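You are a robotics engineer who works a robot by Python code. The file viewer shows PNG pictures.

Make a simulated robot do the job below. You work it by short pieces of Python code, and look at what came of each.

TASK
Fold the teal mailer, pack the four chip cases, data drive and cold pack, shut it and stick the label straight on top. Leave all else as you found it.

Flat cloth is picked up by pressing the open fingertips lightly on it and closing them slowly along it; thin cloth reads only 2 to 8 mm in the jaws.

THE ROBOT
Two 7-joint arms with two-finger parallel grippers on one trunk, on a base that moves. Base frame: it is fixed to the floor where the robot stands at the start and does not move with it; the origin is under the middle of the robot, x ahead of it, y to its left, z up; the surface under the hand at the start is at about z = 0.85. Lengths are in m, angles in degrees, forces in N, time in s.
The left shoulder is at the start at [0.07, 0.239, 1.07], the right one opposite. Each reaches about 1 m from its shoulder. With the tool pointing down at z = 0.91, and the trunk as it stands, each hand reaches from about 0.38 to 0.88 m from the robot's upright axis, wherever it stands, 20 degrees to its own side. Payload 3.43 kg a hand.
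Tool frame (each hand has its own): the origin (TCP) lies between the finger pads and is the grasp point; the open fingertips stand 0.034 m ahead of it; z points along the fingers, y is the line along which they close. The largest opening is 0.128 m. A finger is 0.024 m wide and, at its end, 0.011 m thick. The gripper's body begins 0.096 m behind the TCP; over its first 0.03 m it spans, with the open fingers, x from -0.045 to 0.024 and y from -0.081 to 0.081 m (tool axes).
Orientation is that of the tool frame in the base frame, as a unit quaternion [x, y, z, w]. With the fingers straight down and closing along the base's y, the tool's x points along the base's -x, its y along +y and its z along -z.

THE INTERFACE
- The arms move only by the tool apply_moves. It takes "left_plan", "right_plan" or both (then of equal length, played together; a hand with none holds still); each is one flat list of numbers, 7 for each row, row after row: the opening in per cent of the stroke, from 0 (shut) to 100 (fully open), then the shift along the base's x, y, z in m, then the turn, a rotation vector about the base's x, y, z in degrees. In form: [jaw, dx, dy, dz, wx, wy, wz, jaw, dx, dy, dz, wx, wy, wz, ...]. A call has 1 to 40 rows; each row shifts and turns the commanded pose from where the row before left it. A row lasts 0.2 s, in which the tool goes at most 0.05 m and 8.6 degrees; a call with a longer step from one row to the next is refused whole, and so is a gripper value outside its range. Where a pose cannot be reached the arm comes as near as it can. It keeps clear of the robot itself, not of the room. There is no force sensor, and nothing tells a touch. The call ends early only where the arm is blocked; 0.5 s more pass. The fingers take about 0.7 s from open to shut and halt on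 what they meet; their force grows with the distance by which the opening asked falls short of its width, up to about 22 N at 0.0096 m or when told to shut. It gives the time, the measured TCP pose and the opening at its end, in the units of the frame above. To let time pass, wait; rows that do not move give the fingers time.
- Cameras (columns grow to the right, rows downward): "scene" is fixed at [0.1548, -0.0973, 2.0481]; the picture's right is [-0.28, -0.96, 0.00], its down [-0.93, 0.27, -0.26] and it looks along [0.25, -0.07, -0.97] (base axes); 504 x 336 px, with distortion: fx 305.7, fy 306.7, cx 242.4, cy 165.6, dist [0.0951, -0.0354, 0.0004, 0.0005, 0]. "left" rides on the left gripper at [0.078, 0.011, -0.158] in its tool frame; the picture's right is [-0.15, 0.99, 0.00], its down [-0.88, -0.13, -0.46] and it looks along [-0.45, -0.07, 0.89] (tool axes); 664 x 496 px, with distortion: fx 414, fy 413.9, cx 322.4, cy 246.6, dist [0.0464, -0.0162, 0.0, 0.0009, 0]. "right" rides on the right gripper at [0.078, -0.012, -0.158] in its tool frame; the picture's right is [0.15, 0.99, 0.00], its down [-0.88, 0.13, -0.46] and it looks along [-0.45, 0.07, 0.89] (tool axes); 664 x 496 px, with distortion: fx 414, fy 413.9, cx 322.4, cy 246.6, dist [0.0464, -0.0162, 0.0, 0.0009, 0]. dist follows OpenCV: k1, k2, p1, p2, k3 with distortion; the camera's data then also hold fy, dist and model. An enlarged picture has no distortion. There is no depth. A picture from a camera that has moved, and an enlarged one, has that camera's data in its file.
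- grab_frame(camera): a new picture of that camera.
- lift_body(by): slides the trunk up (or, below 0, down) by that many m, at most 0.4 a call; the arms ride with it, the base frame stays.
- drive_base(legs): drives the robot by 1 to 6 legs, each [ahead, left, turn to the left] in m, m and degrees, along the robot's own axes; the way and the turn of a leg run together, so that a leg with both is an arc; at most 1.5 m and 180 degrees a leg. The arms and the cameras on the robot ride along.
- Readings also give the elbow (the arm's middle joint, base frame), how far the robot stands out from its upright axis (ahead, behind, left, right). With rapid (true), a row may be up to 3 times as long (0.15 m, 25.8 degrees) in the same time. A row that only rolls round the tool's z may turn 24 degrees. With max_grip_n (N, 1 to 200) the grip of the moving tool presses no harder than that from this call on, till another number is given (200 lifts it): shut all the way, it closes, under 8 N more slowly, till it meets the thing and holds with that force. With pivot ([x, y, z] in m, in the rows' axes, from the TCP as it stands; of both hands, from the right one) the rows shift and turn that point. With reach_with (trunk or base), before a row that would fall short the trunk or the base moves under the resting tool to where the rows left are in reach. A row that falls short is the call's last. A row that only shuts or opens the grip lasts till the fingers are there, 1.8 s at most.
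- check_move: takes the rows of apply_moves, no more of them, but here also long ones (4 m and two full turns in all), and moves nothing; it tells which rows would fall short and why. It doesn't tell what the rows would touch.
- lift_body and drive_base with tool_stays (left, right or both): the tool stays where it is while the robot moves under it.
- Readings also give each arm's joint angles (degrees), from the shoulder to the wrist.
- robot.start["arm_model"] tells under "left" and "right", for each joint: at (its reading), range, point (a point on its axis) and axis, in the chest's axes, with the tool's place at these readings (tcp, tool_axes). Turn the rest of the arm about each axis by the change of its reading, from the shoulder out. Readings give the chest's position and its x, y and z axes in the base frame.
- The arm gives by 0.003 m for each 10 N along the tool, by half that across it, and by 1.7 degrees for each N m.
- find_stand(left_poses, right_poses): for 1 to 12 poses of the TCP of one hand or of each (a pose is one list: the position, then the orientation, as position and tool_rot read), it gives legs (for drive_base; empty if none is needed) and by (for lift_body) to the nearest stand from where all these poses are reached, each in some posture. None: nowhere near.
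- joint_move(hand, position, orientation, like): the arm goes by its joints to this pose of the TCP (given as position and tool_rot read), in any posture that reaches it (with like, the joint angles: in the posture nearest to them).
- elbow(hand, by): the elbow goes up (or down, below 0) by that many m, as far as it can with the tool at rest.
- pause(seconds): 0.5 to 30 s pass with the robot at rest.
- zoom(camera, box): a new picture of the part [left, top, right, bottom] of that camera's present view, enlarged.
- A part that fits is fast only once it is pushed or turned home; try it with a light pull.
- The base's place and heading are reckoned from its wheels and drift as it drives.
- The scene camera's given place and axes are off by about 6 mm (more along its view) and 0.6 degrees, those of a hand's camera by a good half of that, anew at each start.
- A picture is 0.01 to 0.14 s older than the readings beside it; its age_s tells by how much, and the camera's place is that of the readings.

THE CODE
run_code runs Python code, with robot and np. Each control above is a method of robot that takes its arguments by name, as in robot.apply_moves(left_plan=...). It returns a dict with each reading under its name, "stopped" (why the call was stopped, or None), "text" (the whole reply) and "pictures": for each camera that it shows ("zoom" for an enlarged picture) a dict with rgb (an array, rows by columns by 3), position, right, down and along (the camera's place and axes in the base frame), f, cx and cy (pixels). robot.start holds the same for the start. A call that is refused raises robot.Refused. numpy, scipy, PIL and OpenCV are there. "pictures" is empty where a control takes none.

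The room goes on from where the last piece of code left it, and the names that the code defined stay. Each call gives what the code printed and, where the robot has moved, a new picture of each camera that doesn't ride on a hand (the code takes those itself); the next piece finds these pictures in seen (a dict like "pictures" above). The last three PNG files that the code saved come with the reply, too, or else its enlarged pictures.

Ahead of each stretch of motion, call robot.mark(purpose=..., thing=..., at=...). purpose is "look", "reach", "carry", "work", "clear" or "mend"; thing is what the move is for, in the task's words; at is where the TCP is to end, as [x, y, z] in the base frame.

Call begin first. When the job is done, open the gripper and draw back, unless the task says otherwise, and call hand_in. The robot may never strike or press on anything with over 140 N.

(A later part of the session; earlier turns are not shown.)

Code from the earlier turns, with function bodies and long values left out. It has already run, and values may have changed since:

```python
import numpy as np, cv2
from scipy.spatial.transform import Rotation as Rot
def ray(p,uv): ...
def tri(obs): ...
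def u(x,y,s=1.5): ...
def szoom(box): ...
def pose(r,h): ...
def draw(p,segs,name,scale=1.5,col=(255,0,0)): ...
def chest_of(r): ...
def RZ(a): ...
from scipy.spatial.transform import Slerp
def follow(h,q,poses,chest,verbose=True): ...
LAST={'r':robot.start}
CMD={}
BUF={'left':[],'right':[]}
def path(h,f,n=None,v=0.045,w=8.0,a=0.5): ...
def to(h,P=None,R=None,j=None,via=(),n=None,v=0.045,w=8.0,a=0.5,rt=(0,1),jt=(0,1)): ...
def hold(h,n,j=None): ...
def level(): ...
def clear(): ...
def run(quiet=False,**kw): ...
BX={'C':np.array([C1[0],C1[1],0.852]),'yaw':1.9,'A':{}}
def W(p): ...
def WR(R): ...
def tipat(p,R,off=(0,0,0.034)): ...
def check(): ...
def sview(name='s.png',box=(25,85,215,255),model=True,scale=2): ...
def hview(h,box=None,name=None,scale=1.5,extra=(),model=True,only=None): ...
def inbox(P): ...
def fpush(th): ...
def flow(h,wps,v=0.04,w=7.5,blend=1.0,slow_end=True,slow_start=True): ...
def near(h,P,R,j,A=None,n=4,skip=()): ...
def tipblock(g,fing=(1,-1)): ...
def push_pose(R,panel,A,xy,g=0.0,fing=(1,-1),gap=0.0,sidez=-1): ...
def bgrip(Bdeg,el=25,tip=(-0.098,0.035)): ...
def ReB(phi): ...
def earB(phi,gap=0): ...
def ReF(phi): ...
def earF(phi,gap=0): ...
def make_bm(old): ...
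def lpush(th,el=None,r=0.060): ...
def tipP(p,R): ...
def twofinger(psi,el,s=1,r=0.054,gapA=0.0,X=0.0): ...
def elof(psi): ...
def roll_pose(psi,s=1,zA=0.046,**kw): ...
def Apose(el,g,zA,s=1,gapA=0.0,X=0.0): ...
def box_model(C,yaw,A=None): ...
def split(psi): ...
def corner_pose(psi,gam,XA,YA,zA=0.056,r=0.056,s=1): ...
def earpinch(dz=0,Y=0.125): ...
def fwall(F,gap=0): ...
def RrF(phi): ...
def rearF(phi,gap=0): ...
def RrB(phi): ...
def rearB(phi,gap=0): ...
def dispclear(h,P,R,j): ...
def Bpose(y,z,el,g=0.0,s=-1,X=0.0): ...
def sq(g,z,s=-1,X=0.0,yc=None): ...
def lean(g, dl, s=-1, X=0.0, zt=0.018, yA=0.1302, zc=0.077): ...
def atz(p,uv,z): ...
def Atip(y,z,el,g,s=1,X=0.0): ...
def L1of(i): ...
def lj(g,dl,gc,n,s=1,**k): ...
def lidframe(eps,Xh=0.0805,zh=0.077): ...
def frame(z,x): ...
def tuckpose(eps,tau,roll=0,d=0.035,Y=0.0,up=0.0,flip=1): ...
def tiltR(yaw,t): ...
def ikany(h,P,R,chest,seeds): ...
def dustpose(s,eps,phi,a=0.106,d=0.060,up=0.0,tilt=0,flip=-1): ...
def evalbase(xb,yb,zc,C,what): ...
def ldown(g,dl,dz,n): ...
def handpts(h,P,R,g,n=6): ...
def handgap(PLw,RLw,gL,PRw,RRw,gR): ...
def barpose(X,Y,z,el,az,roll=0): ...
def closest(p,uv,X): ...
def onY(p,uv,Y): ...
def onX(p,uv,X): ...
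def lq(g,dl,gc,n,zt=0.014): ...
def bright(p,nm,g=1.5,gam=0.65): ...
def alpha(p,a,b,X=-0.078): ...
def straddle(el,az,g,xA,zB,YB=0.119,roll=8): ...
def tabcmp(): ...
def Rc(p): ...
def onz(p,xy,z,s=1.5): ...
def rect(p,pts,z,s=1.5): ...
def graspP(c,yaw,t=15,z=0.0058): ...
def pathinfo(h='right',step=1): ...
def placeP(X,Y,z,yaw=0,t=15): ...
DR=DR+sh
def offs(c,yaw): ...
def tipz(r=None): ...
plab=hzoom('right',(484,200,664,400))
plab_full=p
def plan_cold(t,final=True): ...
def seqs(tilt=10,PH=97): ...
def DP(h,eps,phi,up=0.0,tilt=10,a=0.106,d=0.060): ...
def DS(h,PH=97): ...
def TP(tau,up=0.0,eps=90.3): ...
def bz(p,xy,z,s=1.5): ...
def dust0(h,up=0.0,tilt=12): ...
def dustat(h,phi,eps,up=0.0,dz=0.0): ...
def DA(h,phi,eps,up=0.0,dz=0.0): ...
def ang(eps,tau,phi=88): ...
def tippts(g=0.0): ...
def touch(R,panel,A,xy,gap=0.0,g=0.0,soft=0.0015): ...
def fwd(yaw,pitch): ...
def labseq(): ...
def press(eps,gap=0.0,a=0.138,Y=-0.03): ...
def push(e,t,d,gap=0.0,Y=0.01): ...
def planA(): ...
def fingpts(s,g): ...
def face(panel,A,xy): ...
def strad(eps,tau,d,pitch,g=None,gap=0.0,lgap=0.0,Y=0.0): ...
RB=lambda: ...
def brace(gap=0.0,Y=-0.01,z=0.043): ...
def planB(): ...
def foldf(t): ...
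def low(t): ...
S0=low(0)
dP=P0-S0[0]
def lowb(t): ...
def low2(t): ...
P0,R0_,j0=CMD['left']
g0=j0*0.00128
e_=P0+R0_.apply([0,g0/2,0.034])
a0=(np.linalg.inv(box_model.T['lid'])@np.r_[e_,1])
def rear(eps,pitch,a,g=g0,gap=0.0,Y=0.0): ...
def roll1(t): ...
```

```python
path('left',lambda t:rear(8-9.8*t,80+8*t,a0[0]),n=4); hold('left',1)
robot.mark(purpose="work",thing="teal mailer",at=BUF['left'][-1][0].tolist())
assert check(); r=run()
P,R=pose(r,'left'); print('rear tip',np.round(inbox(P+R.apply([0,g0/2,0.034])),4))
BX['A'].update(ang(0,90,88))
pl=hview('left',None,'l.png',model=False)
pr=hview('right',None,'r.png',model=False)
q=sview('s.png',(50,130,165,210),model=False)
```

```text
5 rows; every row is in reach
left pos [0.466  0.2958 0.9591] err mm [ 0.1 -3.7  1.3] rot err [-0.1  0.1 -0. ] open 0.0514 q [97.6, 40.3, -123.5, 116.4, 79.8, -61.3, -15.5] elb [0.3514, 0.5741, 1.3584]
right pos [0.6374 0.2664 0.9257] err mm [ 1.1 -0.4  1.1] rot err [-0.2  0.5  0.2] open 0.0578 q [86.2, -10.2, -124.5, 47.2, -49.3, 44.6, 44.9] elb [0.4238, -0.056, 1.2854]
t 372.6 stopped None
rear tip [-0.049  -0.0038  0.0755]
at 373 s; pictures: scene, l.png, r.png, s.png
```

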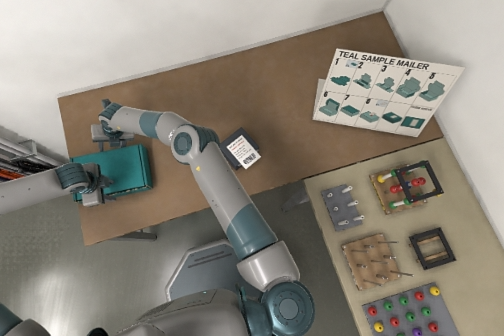

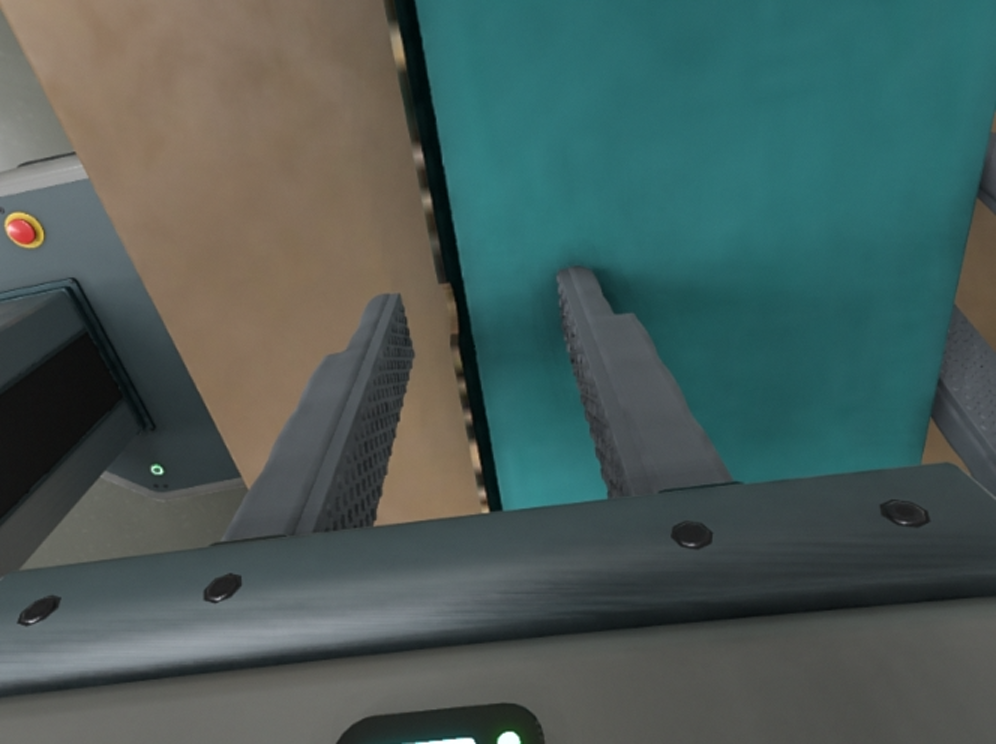

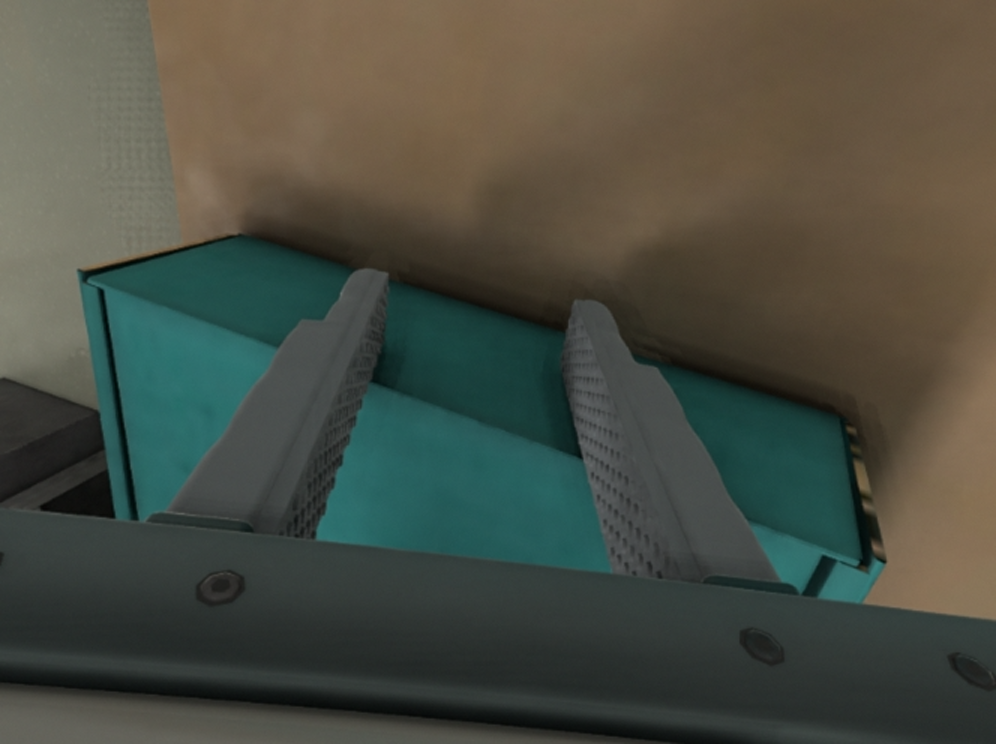

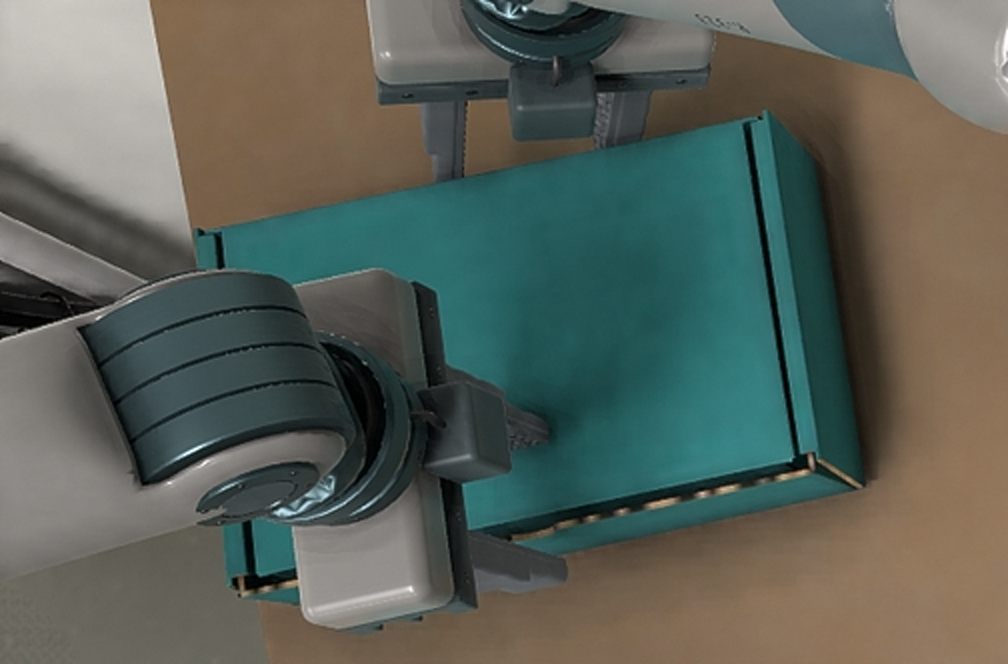

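```python
zA=sview('a.png',(125,165,155,200),model=False)
robot.mark(purpose="clear",thing="teal mailer",at=(CMD['left'][0]+[0,0,0.016]).tolist())
to('left',CMD['left'][0]+[0,0,0.016],n=3); to('right',CMD['right'][0]+[0.012,-0.003,0.01],n=3)
assert check(); r=run()
pl=hview('left',None,'l.png',model=False)
zB=sview('b.png',(125,165,155,200),model=False)
import PIL.Image as I
I.fromarray(np.hstack([zA['rgb'],zB['rgb']])).save('ab.png')
pr=hview('right',None,'r.png',model=False)
```

```text
3 rows; every row is in reach
left pos [0.4651 0.2971 0.9731] err mm [-0.8 -2.4 -0.7] rot err [-0.2  0.1 -0. ] open 0.0514 q [100.2, 40.4, -124.0, 117.4, 82.0, -61.7, -15.9] elb [0.3491, 0.5736, 1.3703]
right pos [0.651  0.2635 0.9341] err mm [ 2.7 -0.3 -0.5] rot err [-0.2  0.5  0.2] open 0.0578 q [86.4, -10.6, -123.3, 44.2, -48.5, 47.4, 42.9] elb [0.4236, -0.0519, 1.2881]
t 373.6 stopped None
at 374 s; pictures: scene, b.png, ab.png, r.png
```

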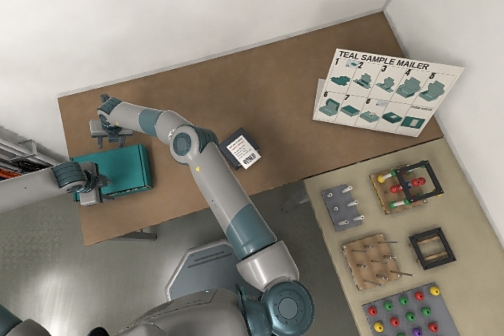

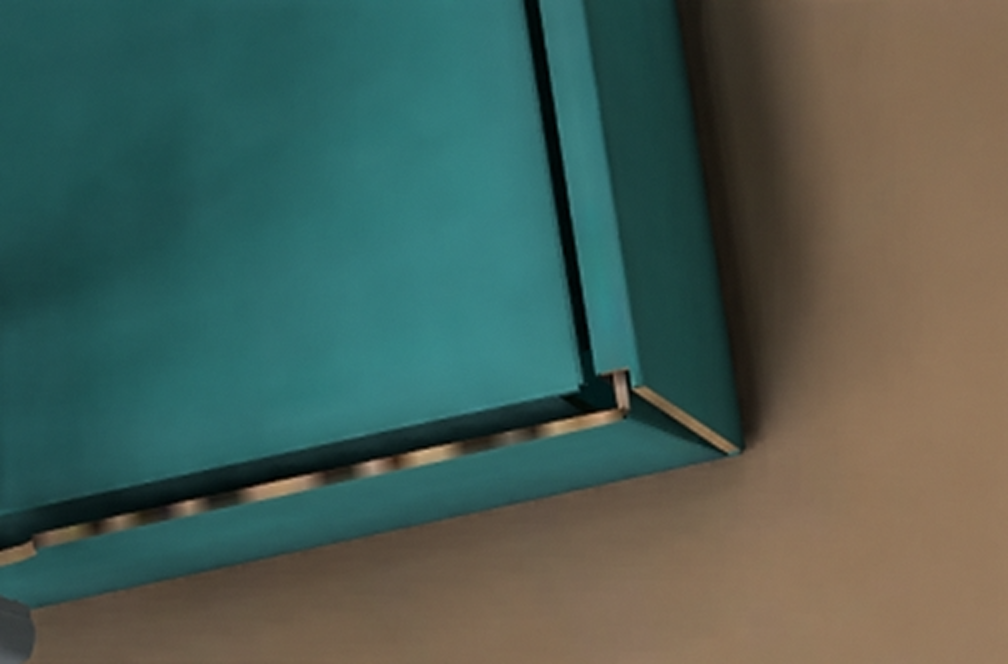

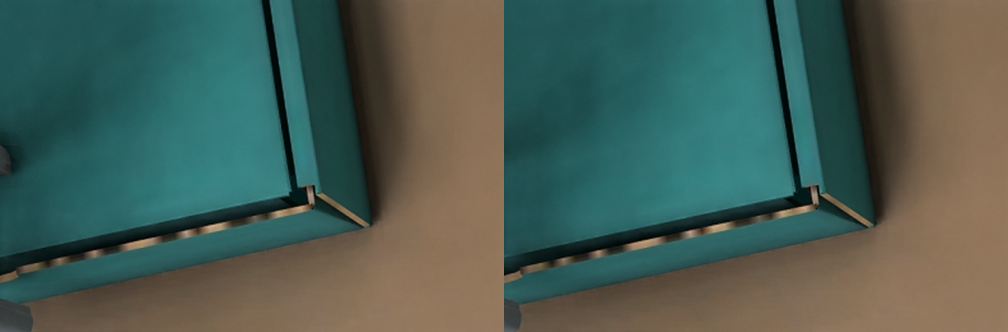

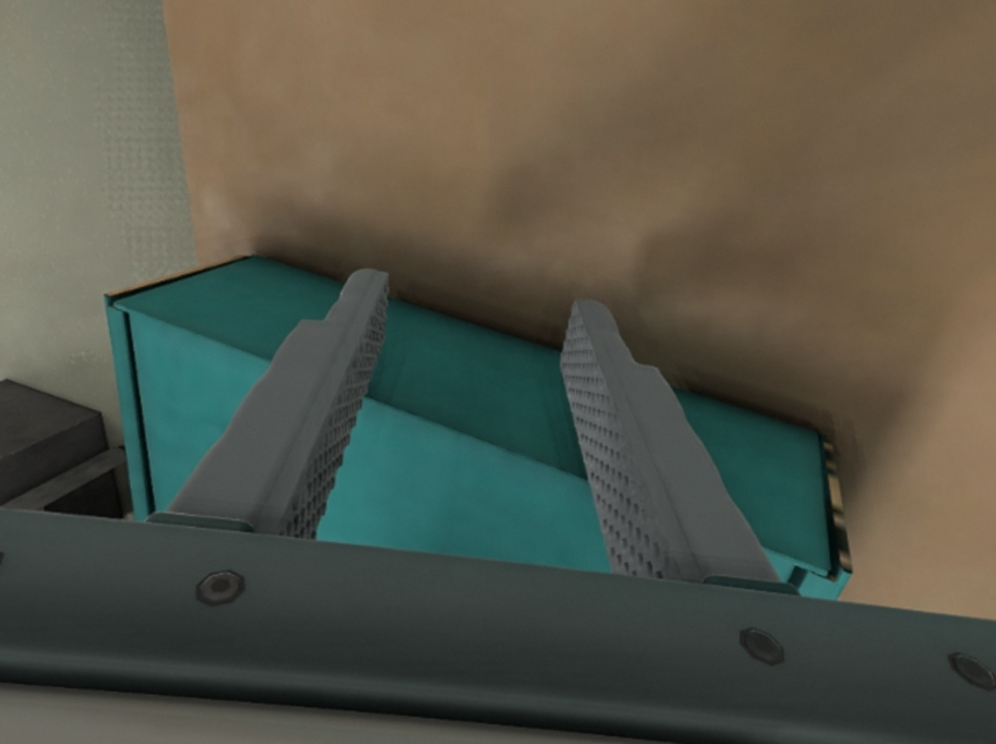

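```python
zl=szoom((215,125,270,175)); zl=dict(zl); zl['position']=zl['position']+DR; draw(zl,[],'a.png',2)
zs=szoom((355,95,430,135)); draw(zs,[],'b.png',2)
```

```text
at 374 s; pictures: a.png, b.png
```

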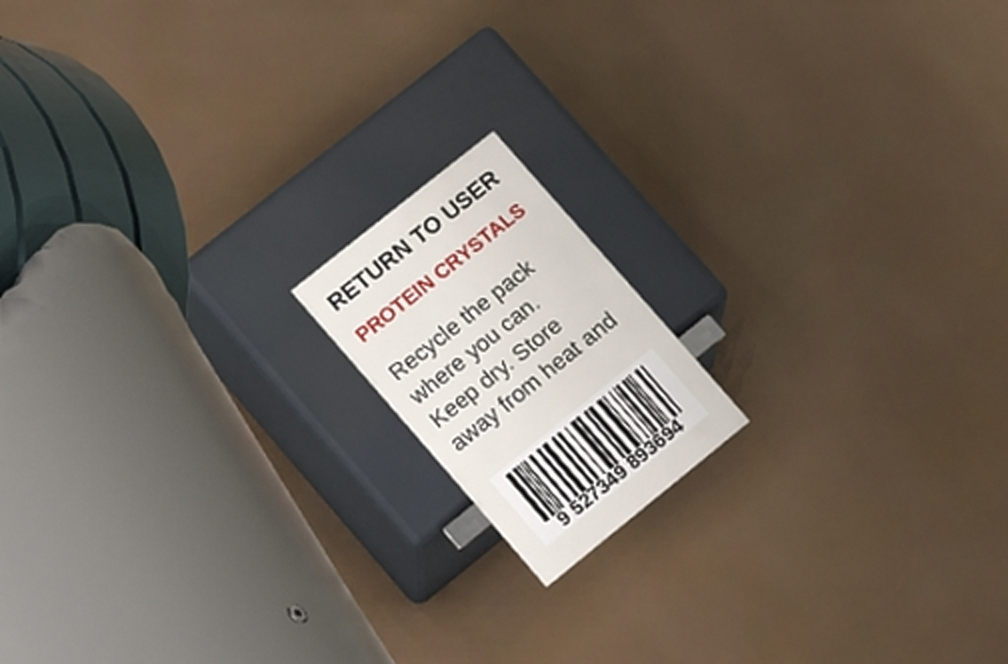

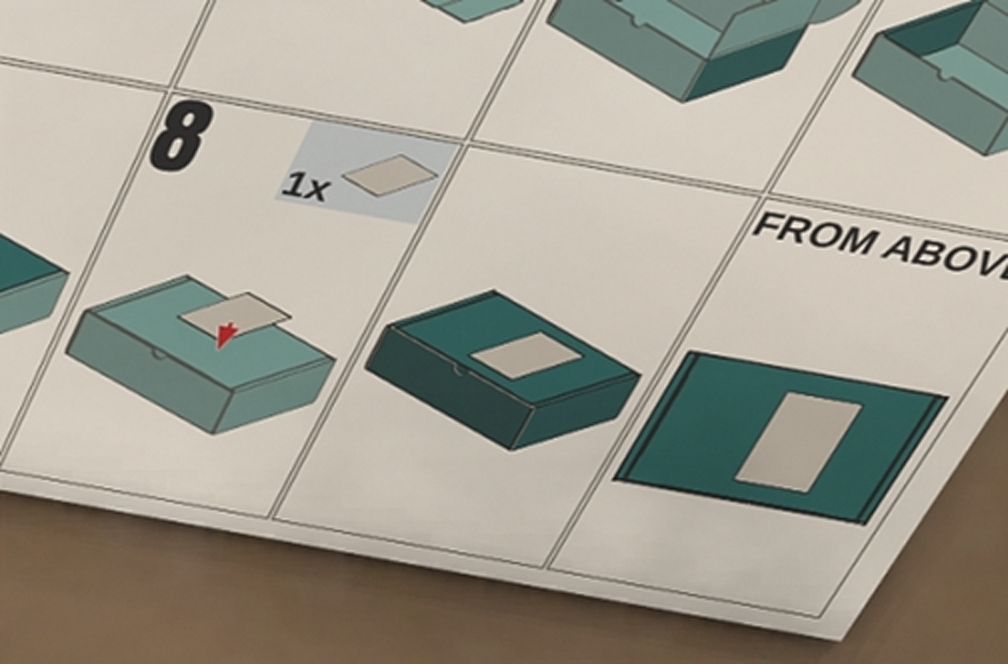

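```python
zs=szoom((398,113,428,133)); draw(zs,[],'b.png',2)
ptsL=[(748,421),(546,586),(290,290),(494,131)]
for z in(0.920,0.922,0.924,0.926): print(z,rect(zl,ptsL,z,2),[np.round(onz(zl,x,z,2),4) for x in ptsL])
```

```text
0.92 {'c': array([ 0.4833, -0.2089,  0.92  ]), 'l1': np.float64(0.0772), 'l2': np.float64(0.1158), 'a1': np.float64(114.3), 'a2': np.float64(24.1)} [array([ 0.4463, -0.2676,  0.92  ]), array([ 0.4146, -0.1976,  0.92  ]), array([ 0.5203, -0.1498,  0.92  ]), array([ 0.5519, -0.2206,  0.92  ])]
0.922 {'c': array([ 0.4827, -0.2087,  0.922 ]), 'l1': np.float64(0.077), 'l2': np.float64(0.1156), 'a1': np.float64(114.3), 'a2': np.float64(24.1)} [array([ 0.4458, -0.2673,  0.922 ]), array([ 0.4141, -0.1974,  0.922 ]), array([ 0.5197, -0.1497,  0.922 ]), array([ 0.5512, -0.2204,  0.922 ])]
0.924 {'c': array([ 0.4821, -0.2085,  0.924 ]), 'l1': np.float64(0.0769), 'l2': np.float64(0.1154), 'a1': np.float64(114.3), 'a2': np.float64(24.1)} [array([ 0.4453, -0.2669,  0.924 ]), array([ 0.4136, -0.1972,  0.924 ]), array([ 0.519 , -0.1496,  0.924 ]), array([ 0.5505, -0.2202,  0.924 ])]
0.926 {'c': array([ 0.4815, -0.2083,  0.926 ]), 'l1': np.float64(0.0768), 'l2': np.float64(0.1152), 'a1': np.float64(114.3), 'a2': np.float64(24.1)} [array([ 0.4448, -0.2666,  0.926 ]), array([ 0.4132, -0.1971,  0.926 ]), array([ 0.5184, -0.1495,  0.926 ]), array([ 0.5498, -0.2199,  0.926 ])]
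at 374 s; pictures: b.png
```

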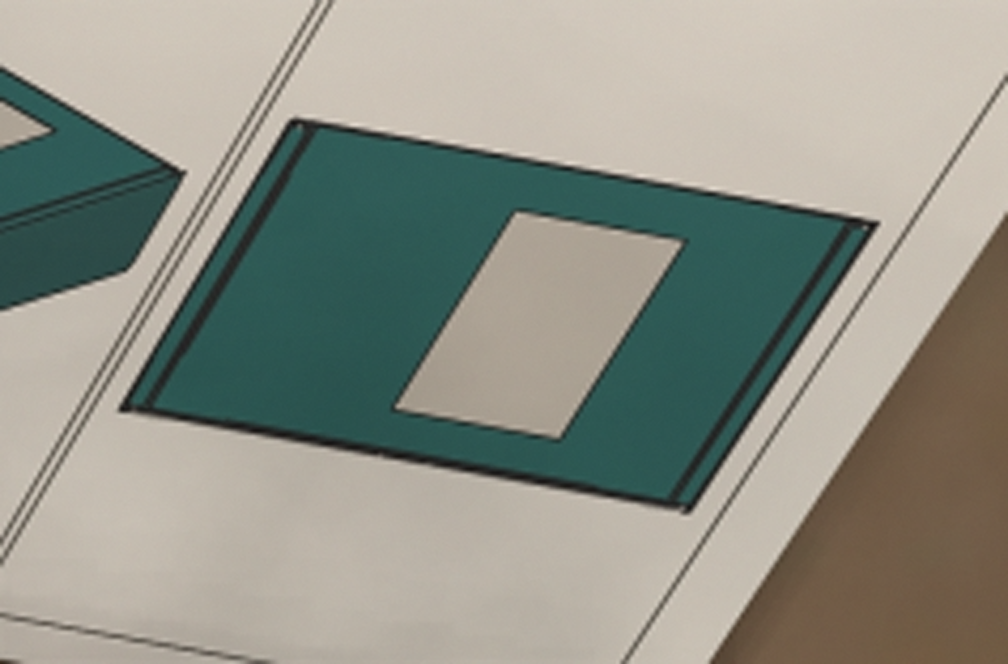

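```python
Hm=cv2.getPerspectiveTransform(np.float32([[293,120],[877,223],[688,511],[121,409]]),np.float32([[0.083,0.129],[0.083,-0.129],[-0.083,-0.129],[-0.083,0.129]]))
Lq=cv2.perspectiveTransform(np.float32([[[515,210],[686,240],[562,440],[392,409]]]),Hm)[0]; print(np.round(Lq,4),Lq.mean(0))
for a_,b_ in(((748,421),(680,231)),((494,131),(877,625))):
    X_,res=tri([(zl,u(*a_,2)),(plab,u(*b_))]); print(np.round(X_,4),res)
print('bar',[np.round(onz(zl,x,0.922,2),4) for x in[(709,315),(727,335),(442,528),(459,550)]],'disp front bottom',np.round(onz(zl,(420,604),0.8505,2),4))
```

```text
[[ 0.0572  0.0179]
 [ 0.0574 -0.0578]
 [-0.0574 -0.0594]
 [-0.0572  0.0177]] [-0.     -0.0204]
[ 0.4446 -0.2663  0.9248] [array([-0.6,  0.9]), array([-2.6,  2.1])]
[ 0.5497 -0.2194  0.925 ] [array([-0.8,  1. ]), array([-2.7,  1.6])]
bar [array([ 0.4797, -0.2655,  0.922 ]), array([ 0.4725, -0.2688,  0.922 ]), array([ 0.4386, -0.1733,  0.922 ]), array([ 0.431 , -0.1763,  0.922 ])] disp front bottom [ 0.4356 -0.1653  0.8505]
at 374 s; pictures: none, as the robot has not moved
```

```python
def fwdR(yaw,pitch):
    z=RZ(yaw).apply([np.cos(np.radians(pitch)),0,-np.sin(np.radians(pitch))]); return frame(z,RZ(yaw).apply([0,-1,0]))
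LY=24.1; la=RZ(LY).apply([1,0,0]); Lnear=np.array([0.4294,-0.232,0.9245])
Rk=fwdR(LY,5); Pk=tipat(Lnear+la*0.018,Rk); Pkpre=tipat(Lnear-la*0.03+[0,0,0.004],Rk)
r=LAST['r']; qR=np.array(r['right_joint angles']); c2=chest_of(r); R0_=CMD['right'][1]; s_=Slerp([0,1],Rot.concatenate([R0_,Rk])); print(np.degrees((Rk*R0_.inv()).magnitude()))
Rpl=WR(fwdR(0,10)); Ppl=tipat(W([-0.0395,-0.02,0.096]),Rpl)
def way(mids):
    return [('m%d'%i,tipat(p,s_(t)),s_(t)) for i,(p,t) in enumerate(mids)]+[('kpre',Pkpre,Rk),('k',Pk,Rk),('kup',tipat(Lnear+[-0.005,0,0.06],fwdR(LY,10)),fwdR(LY,10)),('c1',tipat([0.46,-0.08,1.0],fwdR(15,10)),fwdR(15,10)),('c2',tipat([0.49,0.12,0.99],fwdR(5,10)),fwdR(5,10)),('pl',Ppl,Rpl)]
S=way([([0.66,0.22,0.98],0.03),([0.56,-0.02,1.0],0.35),([0.44,-0.2,0.99],0.75)])
o=follow('right',qR,S,c2)
def chk(h,S,j=20):
    clear(); P,R,_=CMD[h]
    for n,P1,R1 in S:
        k=int(max(np.linalg.norm(P1-P)/0.07,np.degrees((R1*R.inv()).magnitude())/14))+1; z_=Slerp([0,1],Rot.concatenate([R,R1]))
        for i in range(1,k+1): BUF[h].append((P+(P1-P)*i/k,z_(i/k),j))
        print(n,len(BUF[h]),end='; '); P,R=P1,R1
    ok=check(); clear(); return ok
chk('right',S)
```

```text
85.38710924482757
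m0         err 0.0 [ 82.   4. -93.  60. -82.  60.  57.] elbow [ 0.44 -0.16  1.27]
m1         err 0.0 [  64.   51.  -79.  116. -115.   44.   88.] elbow [ 0.28 -0.47  1.21]
m2         err 0.0 [ -25.   53.    2.  131. -117.   24.   67.] elbow [-0.07 -0.5   1.08]
kpre       err 0.0 [ -30.   62.  -23.  120. -104.  -28.   54.] elbow [-0.07 -0.53  1.13]
k          err 0.0 [-18.  60. -31. 117. -95. -26.  47.] elbow [-0.03 -0.52  1.11]
kup        err 0.0 [-21.  74. -30. 131. -72. -31.  30.] elbow [-0.01 -0.57  1.19]
c1         err 0.0 [  4.  46. -52. 139. -40. -55. -20.] elbow [ 0.05 -0.45  1.01]
c2         err 0.0 [  7.   6. -59. 120. -54. -68. -36.] elbow [ 0.08 -0.18  0.91]
pl         err 0.0 [ 18. -13. -72.  86. -64. -82. -16.] elbow [ 0.15 -0.03  0.94]
m0 2; m1 6; m2 10; kpre 12; k 13; kup 14; c1 17; c2 20; pl 23; 23 rows; right hand would fall short: row 18, 19, 20, 21, 22, 23 (row 18: the arm would meet the robot's body; short by 0.043 m and 2.0 degrees; another posture of the arm reaches the last pose; with reach_with the robot looks for a place from which the rows are in reach)
at 374 s; pictures: scene
```

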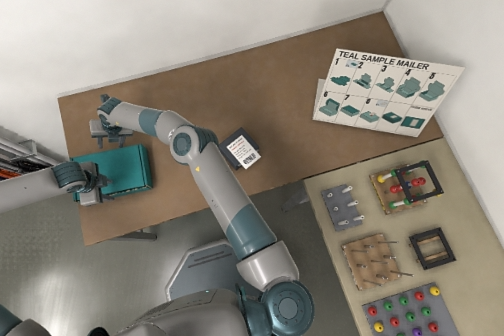

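```python
S0=way([([0.66,0.22,0.98],0.03),([0.56,-0.02,1.0],0.35),([0.44,-0.2,0.99],0.75)])[:6]
for nm,mid in(('far',[([0.55,-0.12,1.03],15),([0.60,0.10,1.02],5)]),('high',[([0.52,-0.12,1.10],15),([0.56,0.10,1.10],5),([0.52,0.25,1.03],0)]),('far2',[([0.60,-0.15,1.02],20),([0.64,0.05,1.02],10),([0.56,0.23,1.0],0)])):
    S=S0+[('c',tipat(p_,fwdR(y_,10)),fwdR(y_,10)) for p_,y_ in mid]+[('pl',Ppl,Rpl)]
    print(nm); chk('right',S)
print(robot.find_stand(right_poses=[list(Pk)+list(Rk.as_quat()),list(Ppl)+list(Rpl.as_quat())])['text'])
```

```text
far
m0 2; m1 6; m2 10; kpre 12; k 13; kup 14; c 17; c 21; pl 25; 25 rows; right hand would fall short: row 19, 20, 21, 22, 23, 24, 25 (row 19: the arm would meet the robot's body; short by 0.061 m and 2.0 degrees; another posture of the arm reaches the last pose; with reach_with the robot looks for a place from which the rows are in reach)
high
m0 2; m1 6; m2 10; kpre 12; k 13; kup 14; c 17; c 21; c 24; pl 26; 26 rows; right hand would fall short: row 18, 19, 20, 21, 22, 23, 24, 25, 26 (row 18: the arm would meet the robot's body; short by 0.019 m and 1.0 degrees; another posture of the arm reaches the last pose; with reach_with the robot looks for a place from which the rows are in reach)
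far2
m0 2; m1 6; m2 10; kpre 12; k 13; kup 14; c 17; c 20; c 23; pl 25; 25 rows; right hand would fall short: row 19, 20, 21, 22, 23, 24, 25 (row 19: the arm would meet the robot's body; short by 0.028 m and 1.0 degrees; another posture of the arm reaches the last pose; with reach_with the robot looks for a place from which the rows are in reach)
legs: []
by: 0.0
at 374 s; pictures: scene
```

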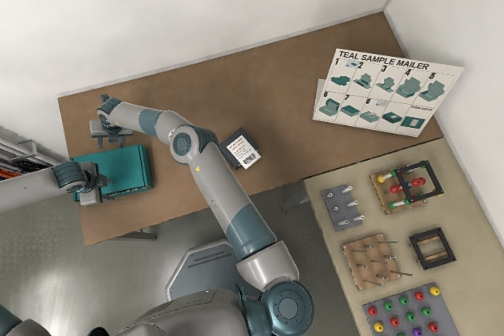

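```python
Rm=s_(0.85); Pm=tipat([0.415,-0.225,0.975],Rm)
flow('right',[(tipat([0.665,0.21,0.975],s_(0.03)),s_(0.03),35),(tipat([0.56,-0.02,1.0],s_(0.35)),s_(0.35),22),(tipat([0.45,-0.19,0.995],s_(0.72)),s_(0.72),20),(Pm,Rm,20)],blend=2,v=0.042)
RLv=WR(fwd(0,90)); Ppark=tipat(W([0.025,-0.005,0.17]),RLv)
n=len(BUF['right'])
to('left',Ppark,RLv,0,via=[CMD['left'][0]+[0,0,0.07]],n=n,jt=(0.3,0.8)); level()
for a,b in zip(BUF['left'],BUF['right']):
    print(np.round(b[0]+b[1].apply([0,0,0.034]),3),near('right',*b,n=1),'disp %.0f'%(1000*dispclear('right',*b)),near('left',*a,n=1),handgap(a[0],a[1],a[2]*0.00128,b[0],b[1],b[2]*0.00128))
assert min(dispclear('right',*b) for b in BUF['right'])>0.025
assert check()
robot.mark(purpose="reach",thing="label",at=Pk.tolist())
r=run()
pl=hview('left',None,'l.png',model=False)
pr=hview('right',None,'r.png',model=False)
```

```text
[0.651 0.27  0.911] [(15.2, ('B', 'finger+1'))] disp 284 [(15.2, ('lid', 'finger+1'))] (0.06, 'body')
[0.655 0.251 0.932] [(21.1, ('B', 'finger+1'))] disp 274 [(20.6, ('lid', 'finger+1'))] (0.067, 'body')
[0.66  0.223 0.958] [(31.1, ('B', 'finger+1'))] disp 260 [(26.7, ('lid', 'finger+1'))] (0.072, 'body')
[0.655 0.193 0.974] [(37.8, ('R1', 'finger+1'))] disp 238 [(33.2, ('lid', 'finger+1'))] (0.075, 'body')
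[0.641 0.159 0.98 ] [(45.1, ('R1', 'finger+1'))] disp 207 [(40.0, ('lid', 'finger+1'))] (0.088, 'body')
[0.626 0.125 0.984] [(66.1, ('R2', 'finger-1'))] disp 176 [(46.7, ('lid', 'finger-1'))] (0.117, 'body')
[0.61  0.09  0.988] [(86.7, ('R2', 'finger-1'))] disp 150 [(52.4, ('lid', 'finger-1'))] (0.153, 'body')
[0.594 0.055 0.991] [(113.8, ('R1', 'finger-1'))] disp 129 [(58.7, ('lid', 'finger-1'))] (0.192, 'body')
[0.578 0.021 0.995] [(127.0, ('table', 'finger+1'))] disp 119 [(64.6, ('lid', 'finger-1'))] (0.231, 'body')
[ 0.562 -0.014  0.998] [(129.4, ('table', 'finger+1'))] disp 105 [(70.0, ('lid', 'finger-1'))] (0.267, 'body')
[ 0.543 -0.046  0.999] [(129.2, ('table', 'finger+1'))] disp 85 [(74.8, ('lid', 'finger-1'))] (0.299, 'body')
[ 0.522 -0.078  0.998] [(127.2, ('table', 'finger+1'))] disp 68 [(78.9, ('lid', 'finger-1'))] (0.331, 'body')
[ 0.501 -0.111  0.997] [(125.4, ('table', 'finger+1'))] disp 58 [(82.3, ('lid', 'finger-1'))] (0.364, 'body')
[ 0.48  -0.143  0.996] [(123.9, ('table', 'finger+1'))] disp 53 [(85.0, ('lid', 'finger-1'))] (0.397, 'body')
[ 0.459 -0.175  0.994] [(121.4, ('table', 'finger+1'))] disp 48 [(87.1, ('lid', 'finger-1'))] (0.429, 'body')
[ 0.437 -0.202  0.987] [(104.3, ('table', 'body'))] disp 47 [(88.7, ('lid', 'finger-1'))] (0.459, 'body')
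[ 0.421 -0.219  0.979] [(105.3, ('table', 'finger+1'))] disp 53 [(89.8, ('lid', 'finger-1'))] (0.481, 'body')
[ 0.415 -0.225  0.975] [(101.7, ('table', 'finger+1'))] disp 58 [(90.6, ('lid', 'finger+1'))] (0.489, 'body')
18 rows; every row is in reach
left pos [0.5657 0.2889 1.0541] err mm [-0.5 -0.4 -0.4] rot err [-0.1  0.1  0.1] open 0.0 q [104.0, 35.4, -117.3, 97.9, 99.2, -69.7, -34.9] elb [0.3669, 0.5445, 1.4015]
right pos [ 0.3882 -0.242   0.9843] err mm [1.3 0.5 1.4] rot err [0.2 0.2 0.1] open 0.0254 q [-34.8, 58.5, -1.2, 129.0, -165.0, 3.2, 115.5] elb [-0.0938, -0.5256, 1.1226]
t 381.1 stopped None
at 381 s; pictures: scene, l.png, r.png
```

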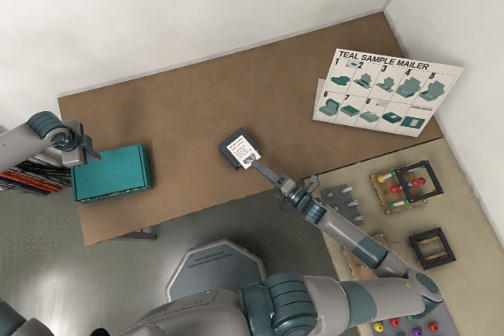

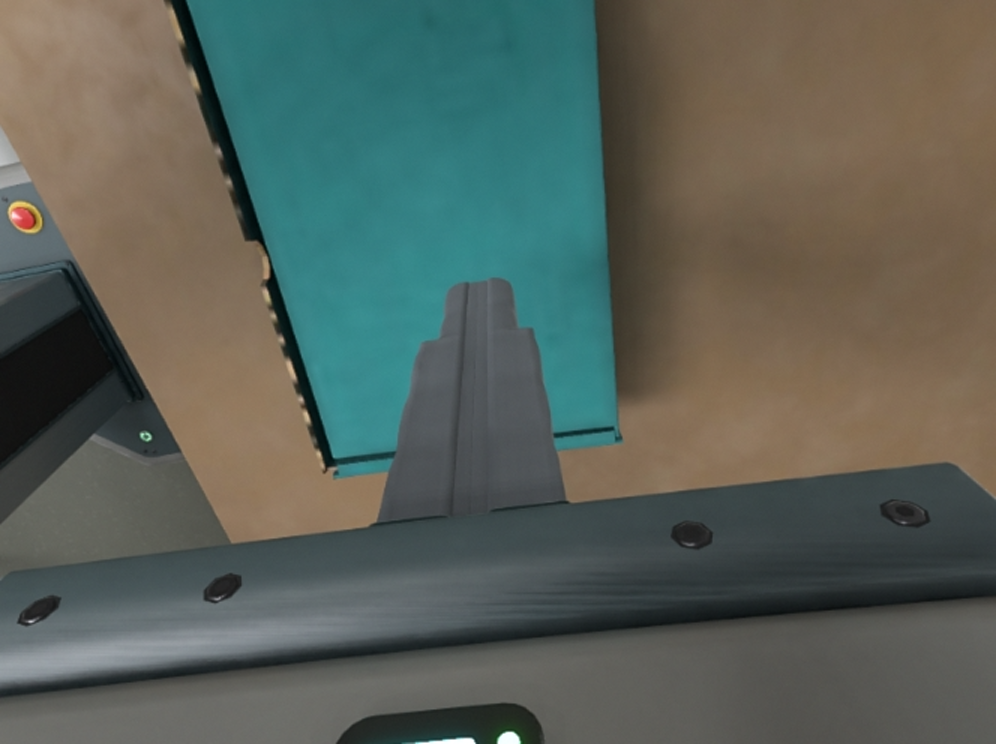

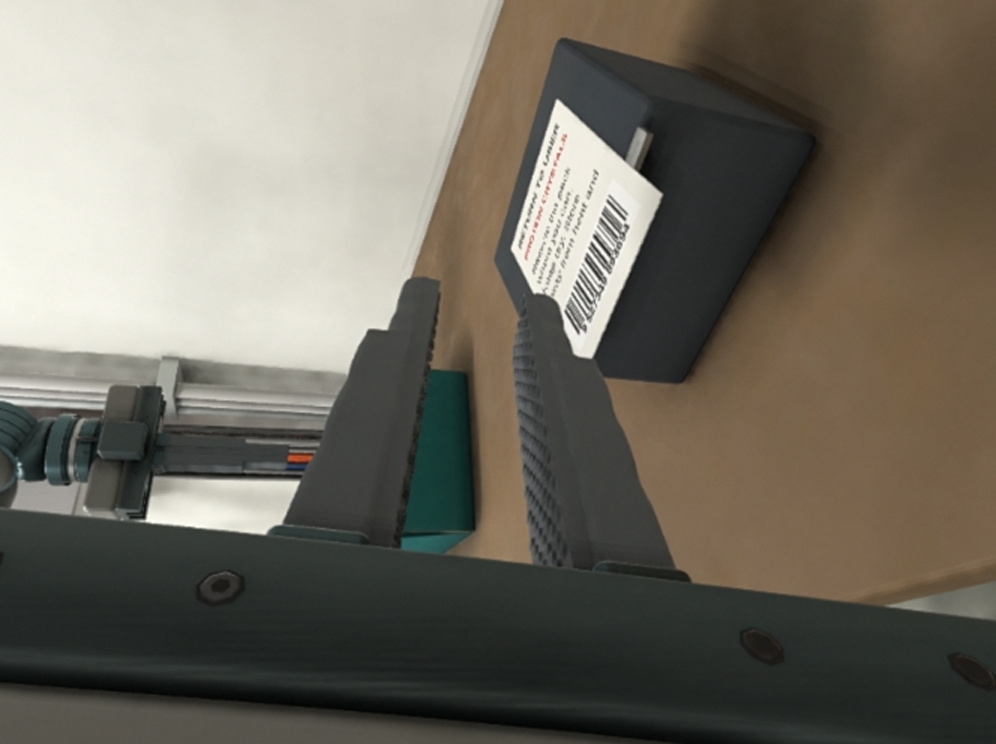

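```python
zr=hview('right',(310,50,470,250),'r.png',model=False)
S=[('kpre',Pkpre,Rk),('k',Pk,Rk)]; chk('right',S)
r=LAST['r']; o=follow('right',np.array(r['right_joint angles']),S,chest_of(r))
zt_=szoom((300,160,420,300)); zt_=dict(zt_); zt_['position']=zt_['position']+DR; draw(zt_,[],'s.png',2)
```

```text
kpre 1; k 2; 2 rows; every row is in reach
kpre       err 0.0 [ -33.   56.  -15.  120. -111.  -20.   58.] elbow [-0.1  -0.51  1.1 ]
k          err 0.0 [-22.  55. -23. 118. -98. -18.  47.] elbow [-0.06 -0.51  1.08]
at 381 s; pictures: scene, r.png, s.png
```

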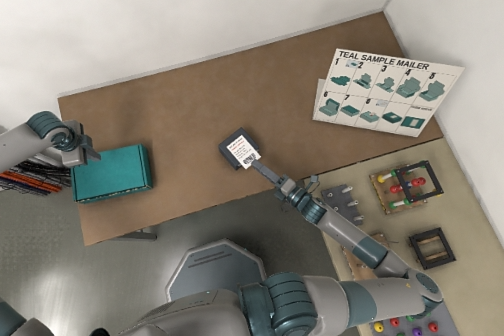

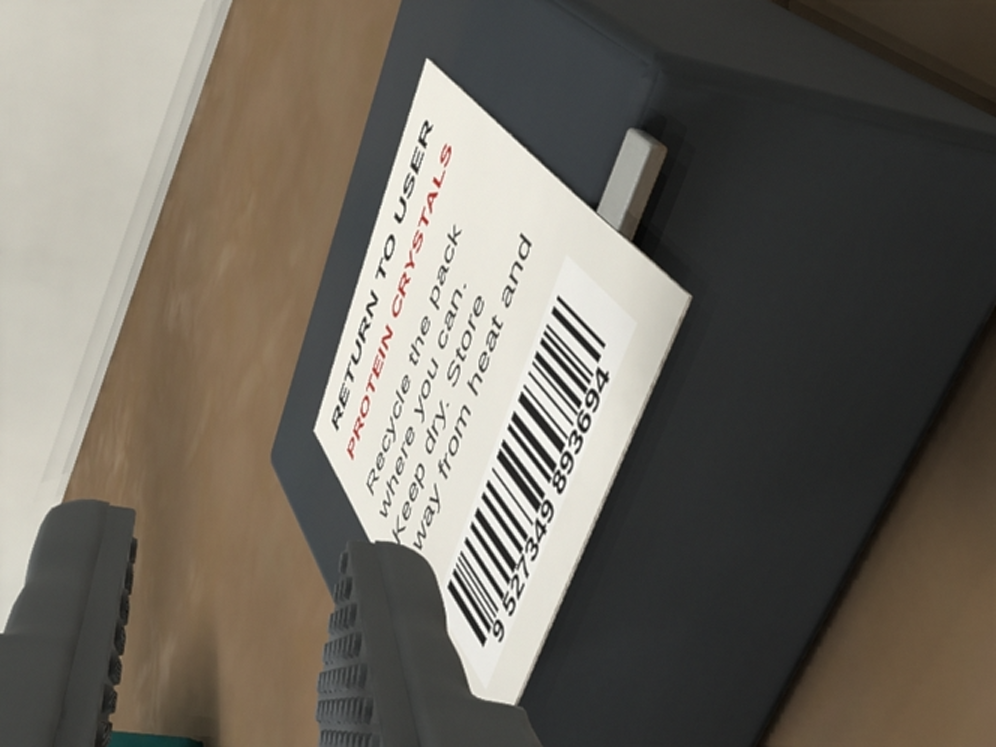

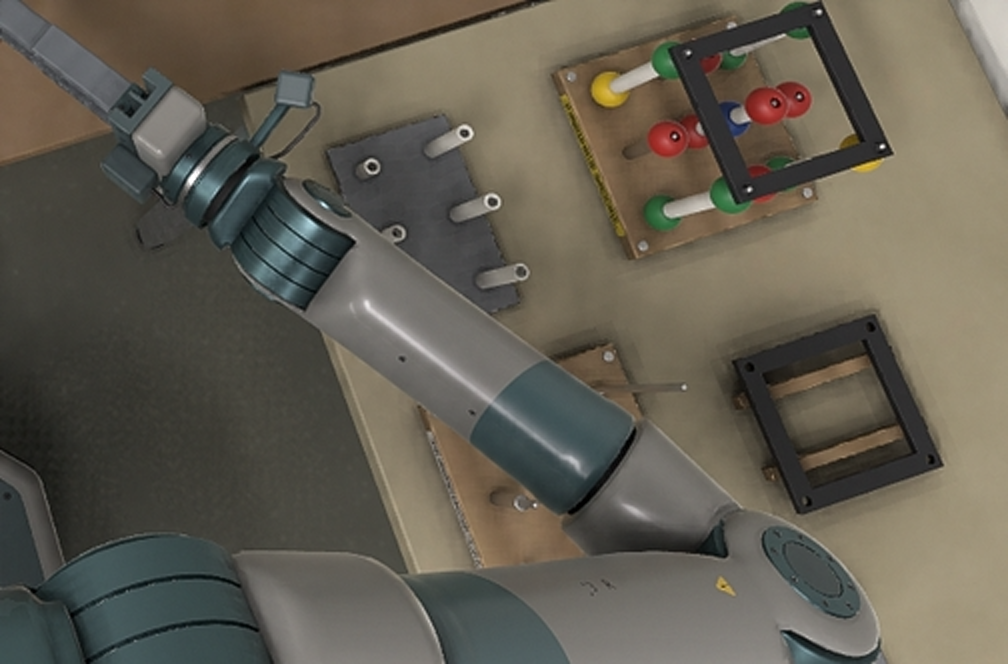

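```python
def rodh(base,top,z0):
    b=onz(zt_,base,z0,2); zz=np.linspace(z0,1.3,200); d=[np.linalg.norm(onz(zt_,top,z,2)[:2]-b[:2]) for z in zz]; i=int(np.argmin(d)); return np.round(b,3),round(zz[i],3),round(d[i],4)
print('second table corner',tri([(zt_,u(243,92,2)),(plab_full,u(378,42))]))
for z0 in(0.80,0.865):
    print(z0,'rod',rodh((590,385),(684,387),z0),'bolt',rodh((433,150),(465,132),z0),'pin',rodh((498,497),(520,502),z0))
for a_,b_,c_ in(((748,421),(680,231),(691,297)),((494,131),(877,625),(427,59)),((290,290),None,(314,432))):
    ob=[(zl,u(*a_,2)),(zr,u(*c_))]+([(plab,u(*b_))] if b_ else []); X_,res=tri(ob); print(np.round(X_,4),res)
print('hand cam alone',[np.round(onz(zr,x,0.9245),4) for x in[(691,297),(427,59),(314,432)]])
```

```text
second table corner (array([ 0.3322, -0.4209,  0.8135]), [array([-2.4,  2.3]), array([-6.8,  7.4])])
0.8 rod (array([ 0.024, -0.628,  0.8  ]), np.float64(0.956), np.float64(0.0043)) bolt (array([ 0.245, -0.571,  0.8  ]), np.float64(0.88), np.float64(0.0008)) pin (array([-0.038, -0.523,  0.8  ]), np.float64(0.848), np.float64(0.0014))
0.865 rod (array([ 0.031, -0.601,  0.865]), np.float64(1.014), np.float64(0.0041)) bolt (array([ 0.24 , -0.547,  0.865]), np.float64(0.942), np.float64(0.0008)) pin (array([-0.028, -0.501,  0.865]), np.float64(0.909), np.float64(0.0013))
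[ 0.4437 -0.266   0.9261] [array([-0.5,  2. ]), array([ 3.2, -6.1]), array([2.8, 2.9])]
[ 0.5485 -0.2188  0.9259] [array([-1.3,  2.5]), array([ 2. , -7.3]), array([2.9, 1.9])]
[ 0.5174 -0.1489  0.9262] [array([-0.6,  1.6]), array([-0.6, -3.4])]
hand cam alone [array([ 0.4453, -0.263 ,  0.9245]), array([ 0.5506, -0.215 ,  0.9245]), array([ 0.5193, -0.1453,  0.9245])]
at 381 s; pictures: none, as the robot has not moved
```

```python
Lnear=np.array([0.429,-0.2305,0.9255])
Pk=tipat(Lnear+la*0.018,Rk); Pkpre=tipat(Lnear-la*0.012+[0,0,0.001],Rk)
to('right',Pkpre,Rk,18,via=[Pkpre-la*0.012+[0,0,0.012]],n=5)
for b in BUF['right']: print(np.round(b[0]+b[1].apply([0,0,0.034]),3),near('right',*b,n=1),'disp %.0f'%(1000*dispclear('right',*b)))
assert check(); r=run()
zr=hview('right',(240,60,440,300),'r.png',model=False)
zl2=szoom((225,135,280,185)); zl2=dict(zl2); zl2['position']=zl2['position']+DR; draw(zl2,[],'s.png',2)
```

```text
[ 0.413 -0.229  0.964] [(90.7, ('table', 'finger+1'))] disp 56
[ 0.411 -0.233  0.95 ] [(77.0, ('table', 'finger+1'))] disp 56
[ 0.412 -0.235  0.938] [(64.5, ('table', 'finger+1'))] disp 54
[ 0.415 -0.236  0.93 ] [(55.6, ('table', 'finger+1'))] disp 52
[ 0.418 -0.235  0.926] [(51.3, ('table', 'finger+1'))] disp 48
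5 rows; every row is in reach
left pos [0.566  0.2885 1.0542] err mm [-0.2 -0.8 -0.3] rot err [-0.1  0.1  0.1] open 0.0 q [103.9, 35.3, -117.3, 97.8, 99.2, -69.6, -34.9] elb [0.3686, 0.5419, 1.4035]
right pos [ 0.3863 -0.2501  0.932 ] err mm [-0.8 -0.9  2.5] rot err [0.4 0.4 0. ] open 0.0238 q [-33.0, 44.8, -4.8, 119.4, -147.1, -8.0, 91.3] elb [-0.1295, -0.462, 1.0551]
t 384.0 stopped None
at 384 s; pictures: scene, r.png, s.png
```

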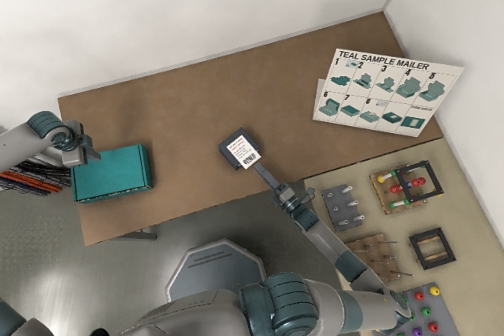

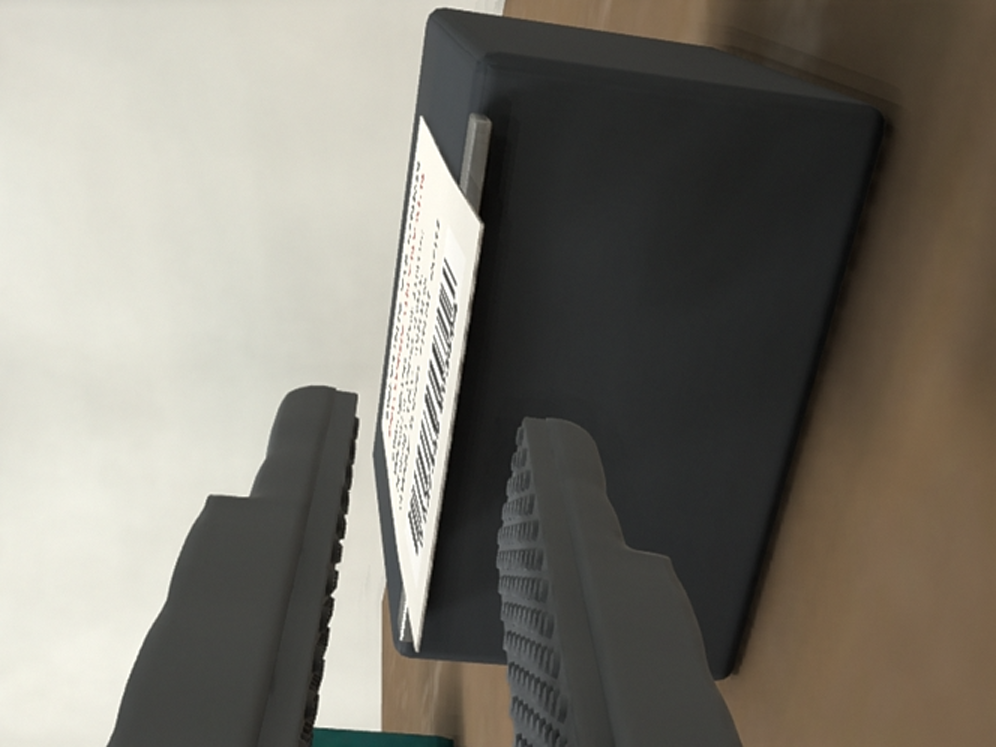

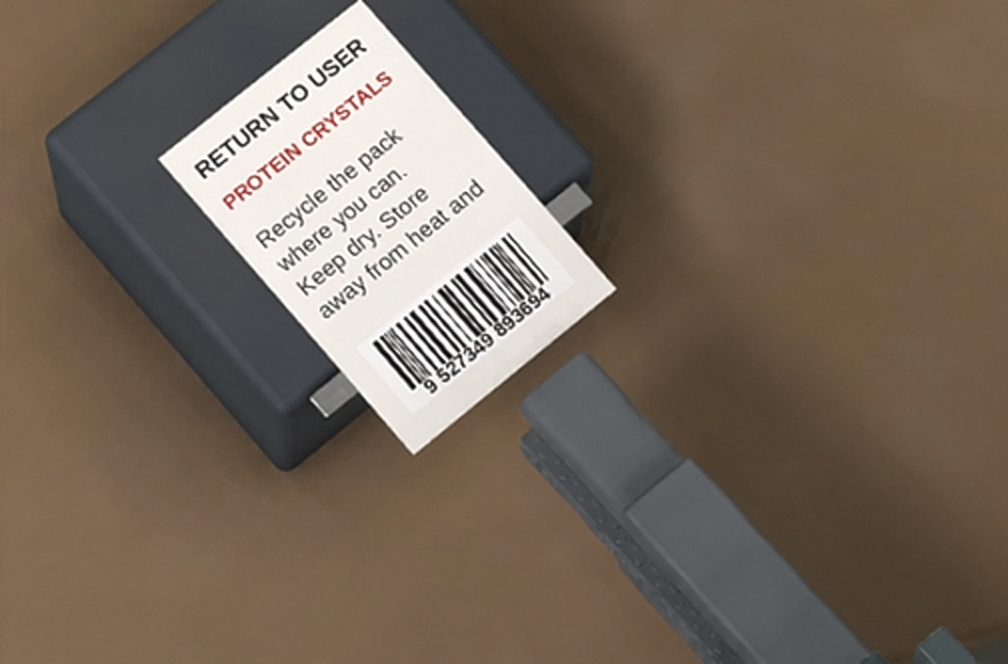

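```python
def online(p,xy,p0,n,s=1.5):
    v=ray(p,[u(xy[0],xy[1],s)])[0]; return p['position']+v*((p0-p['position'])@n)/(v@n)
P,R=pose(r,'right'); tip=P+R.apply([0,0,0.034]); print('tip',tip)
for x in[(482,224),(417,649)]:
    X_=online(zr,x,Lnear,la); print(np.round(X_,4),np.round(R.inv().apply(X_-tip),4))
lb=np.cross([0,0,1],la)
X_=online(zr,(422,117),Lnear+la*0.115,la); print('far right',np.round(X_,4)); X_=online(zr,(383,425),Lnear+la*0.115,la); print('far left',np.round(X_,4))
for x in[(356,393),(530,418)]:
    X_=online(zr,x,tip,R.apply([0,0,1])); print('pad corner',np.round(R.inv().apply(X_-tip),4))
print('scene: upper tip corners',[np.round(RZ(-LY).apply(onz(zl2,x,tip[2]+0.02,2)-Lnear),4) for x in[(586,351),(518,405)]],'label corners',[np.round(RZ(-LY).apply(onz(zl2,x,0.9255,2)-Lnear),4) for x in[(616,290),(414,454)]],'tip reckoned',np.round(RZ(-LY).apply(tip-Lnear),4))
```

```text
tip [ 0.4172 -0.2362  0.9289]
[ 0.444 -0.264  0.925] [0.0364 0.0025 0.0134]
[ 0.4134 -0.1956  0.9251] [-0.0386  0.003   0.0135]
far right [ 0.5485 -0.2161  0.9252]
far left [ 0.5177 -0.1471  0.9252]
pad corner [ 0.0117 -0.013  -0.    ]
pad corner [ 0.0116  0.0135 -0.    ]
scene: upper tip corners [array([-0.0132, -0.0156,  0.0234]), array([-0.013 ,  0.0094,  0.0234])] label corners [array([-0.0009, -0.0395,  0.    ]), array([-0.0011,  0.0369,  0.    ])] tip reckoned [-0.0131 -0.0004  0.0034]
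at 384 s; pictures: none, as the robot has not moved
```

```python
Pk=tipat(np.array([Lnear[0],Lnear[1],0.9226])+la*0.0185,Rk)
robot.mark(purpose="reach",thing="label",at=Pk.tolist())
to('right',Pk,Rk,12,n=3,jt=(0.3,1)); assert check(); r=run()
P,R=pose(r,'right'); tip=P+R.apply([0,0,0.034]); print('tip',np.round(RZ(-LY).apply(tip-Lnear),4),tip[2])
assert abs(tip[2]-0.9242)<0.002
hold('right',1,0); r=run(max_grip_n=200)
zr=hview('right',(240,60,440,300),'r.png',model=False)
zl2=szoom((225,130,280,180)); zl2=dict(zl2); zl2['position']=zl2['position']+DR; draw(zl2,[],'s.png',2)
```

```text
3 rows; every row is in reach
left pos [0.5644 0.2891 1.0538] err mm [-1.8 -0.2 -0.7] rot err [-0.2 -0.1 -0.1] open 0.0 q [103.7, 35.2, -117.3, 97.5, 99.2, -69.5, -35.0] elb [0.369, 0.5406, 1.4032]
right pos [ 0.4116 -0.2349  0.9277] err mm [-3.4  1.9  2.1] rot err [ 0.2  0.3 -0.1] open 0.0157 q [-27.0, 43.7, -8.6, 117.3, -139.4, -5.6, 83.4] elb [-0.1032, -0.453, 1.0373]
t 385.2 stopped None
tip [ 0.0162  0.003  -0.0008] 0.9246521529905005
left pos [0.5644 0.2894 1.0539] err mm [-1.8  0.1 -0.6] rot err [-0.2 -0.1  0.1] open 0.0 q [103.7, 35.2, -117.3, 97.4, 99.2, -69.6, -35.1] elb [0.369, 0.5406, 1.4032]
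right pos [ 0.4115 -0.2349  0.9298] err mm [-3.5  1.9  4.2] rot err [ 0.2 -0.2 -0.1] open 0.0004 q [-27.1, 43.6, -8.4, 117.5, -139.6, -5.8, 83.2] elb [-0.1032, -0.453, 1.0373]
t 385.9 stopped None
at 386 s; pictures: scene, r.png, s.png
```

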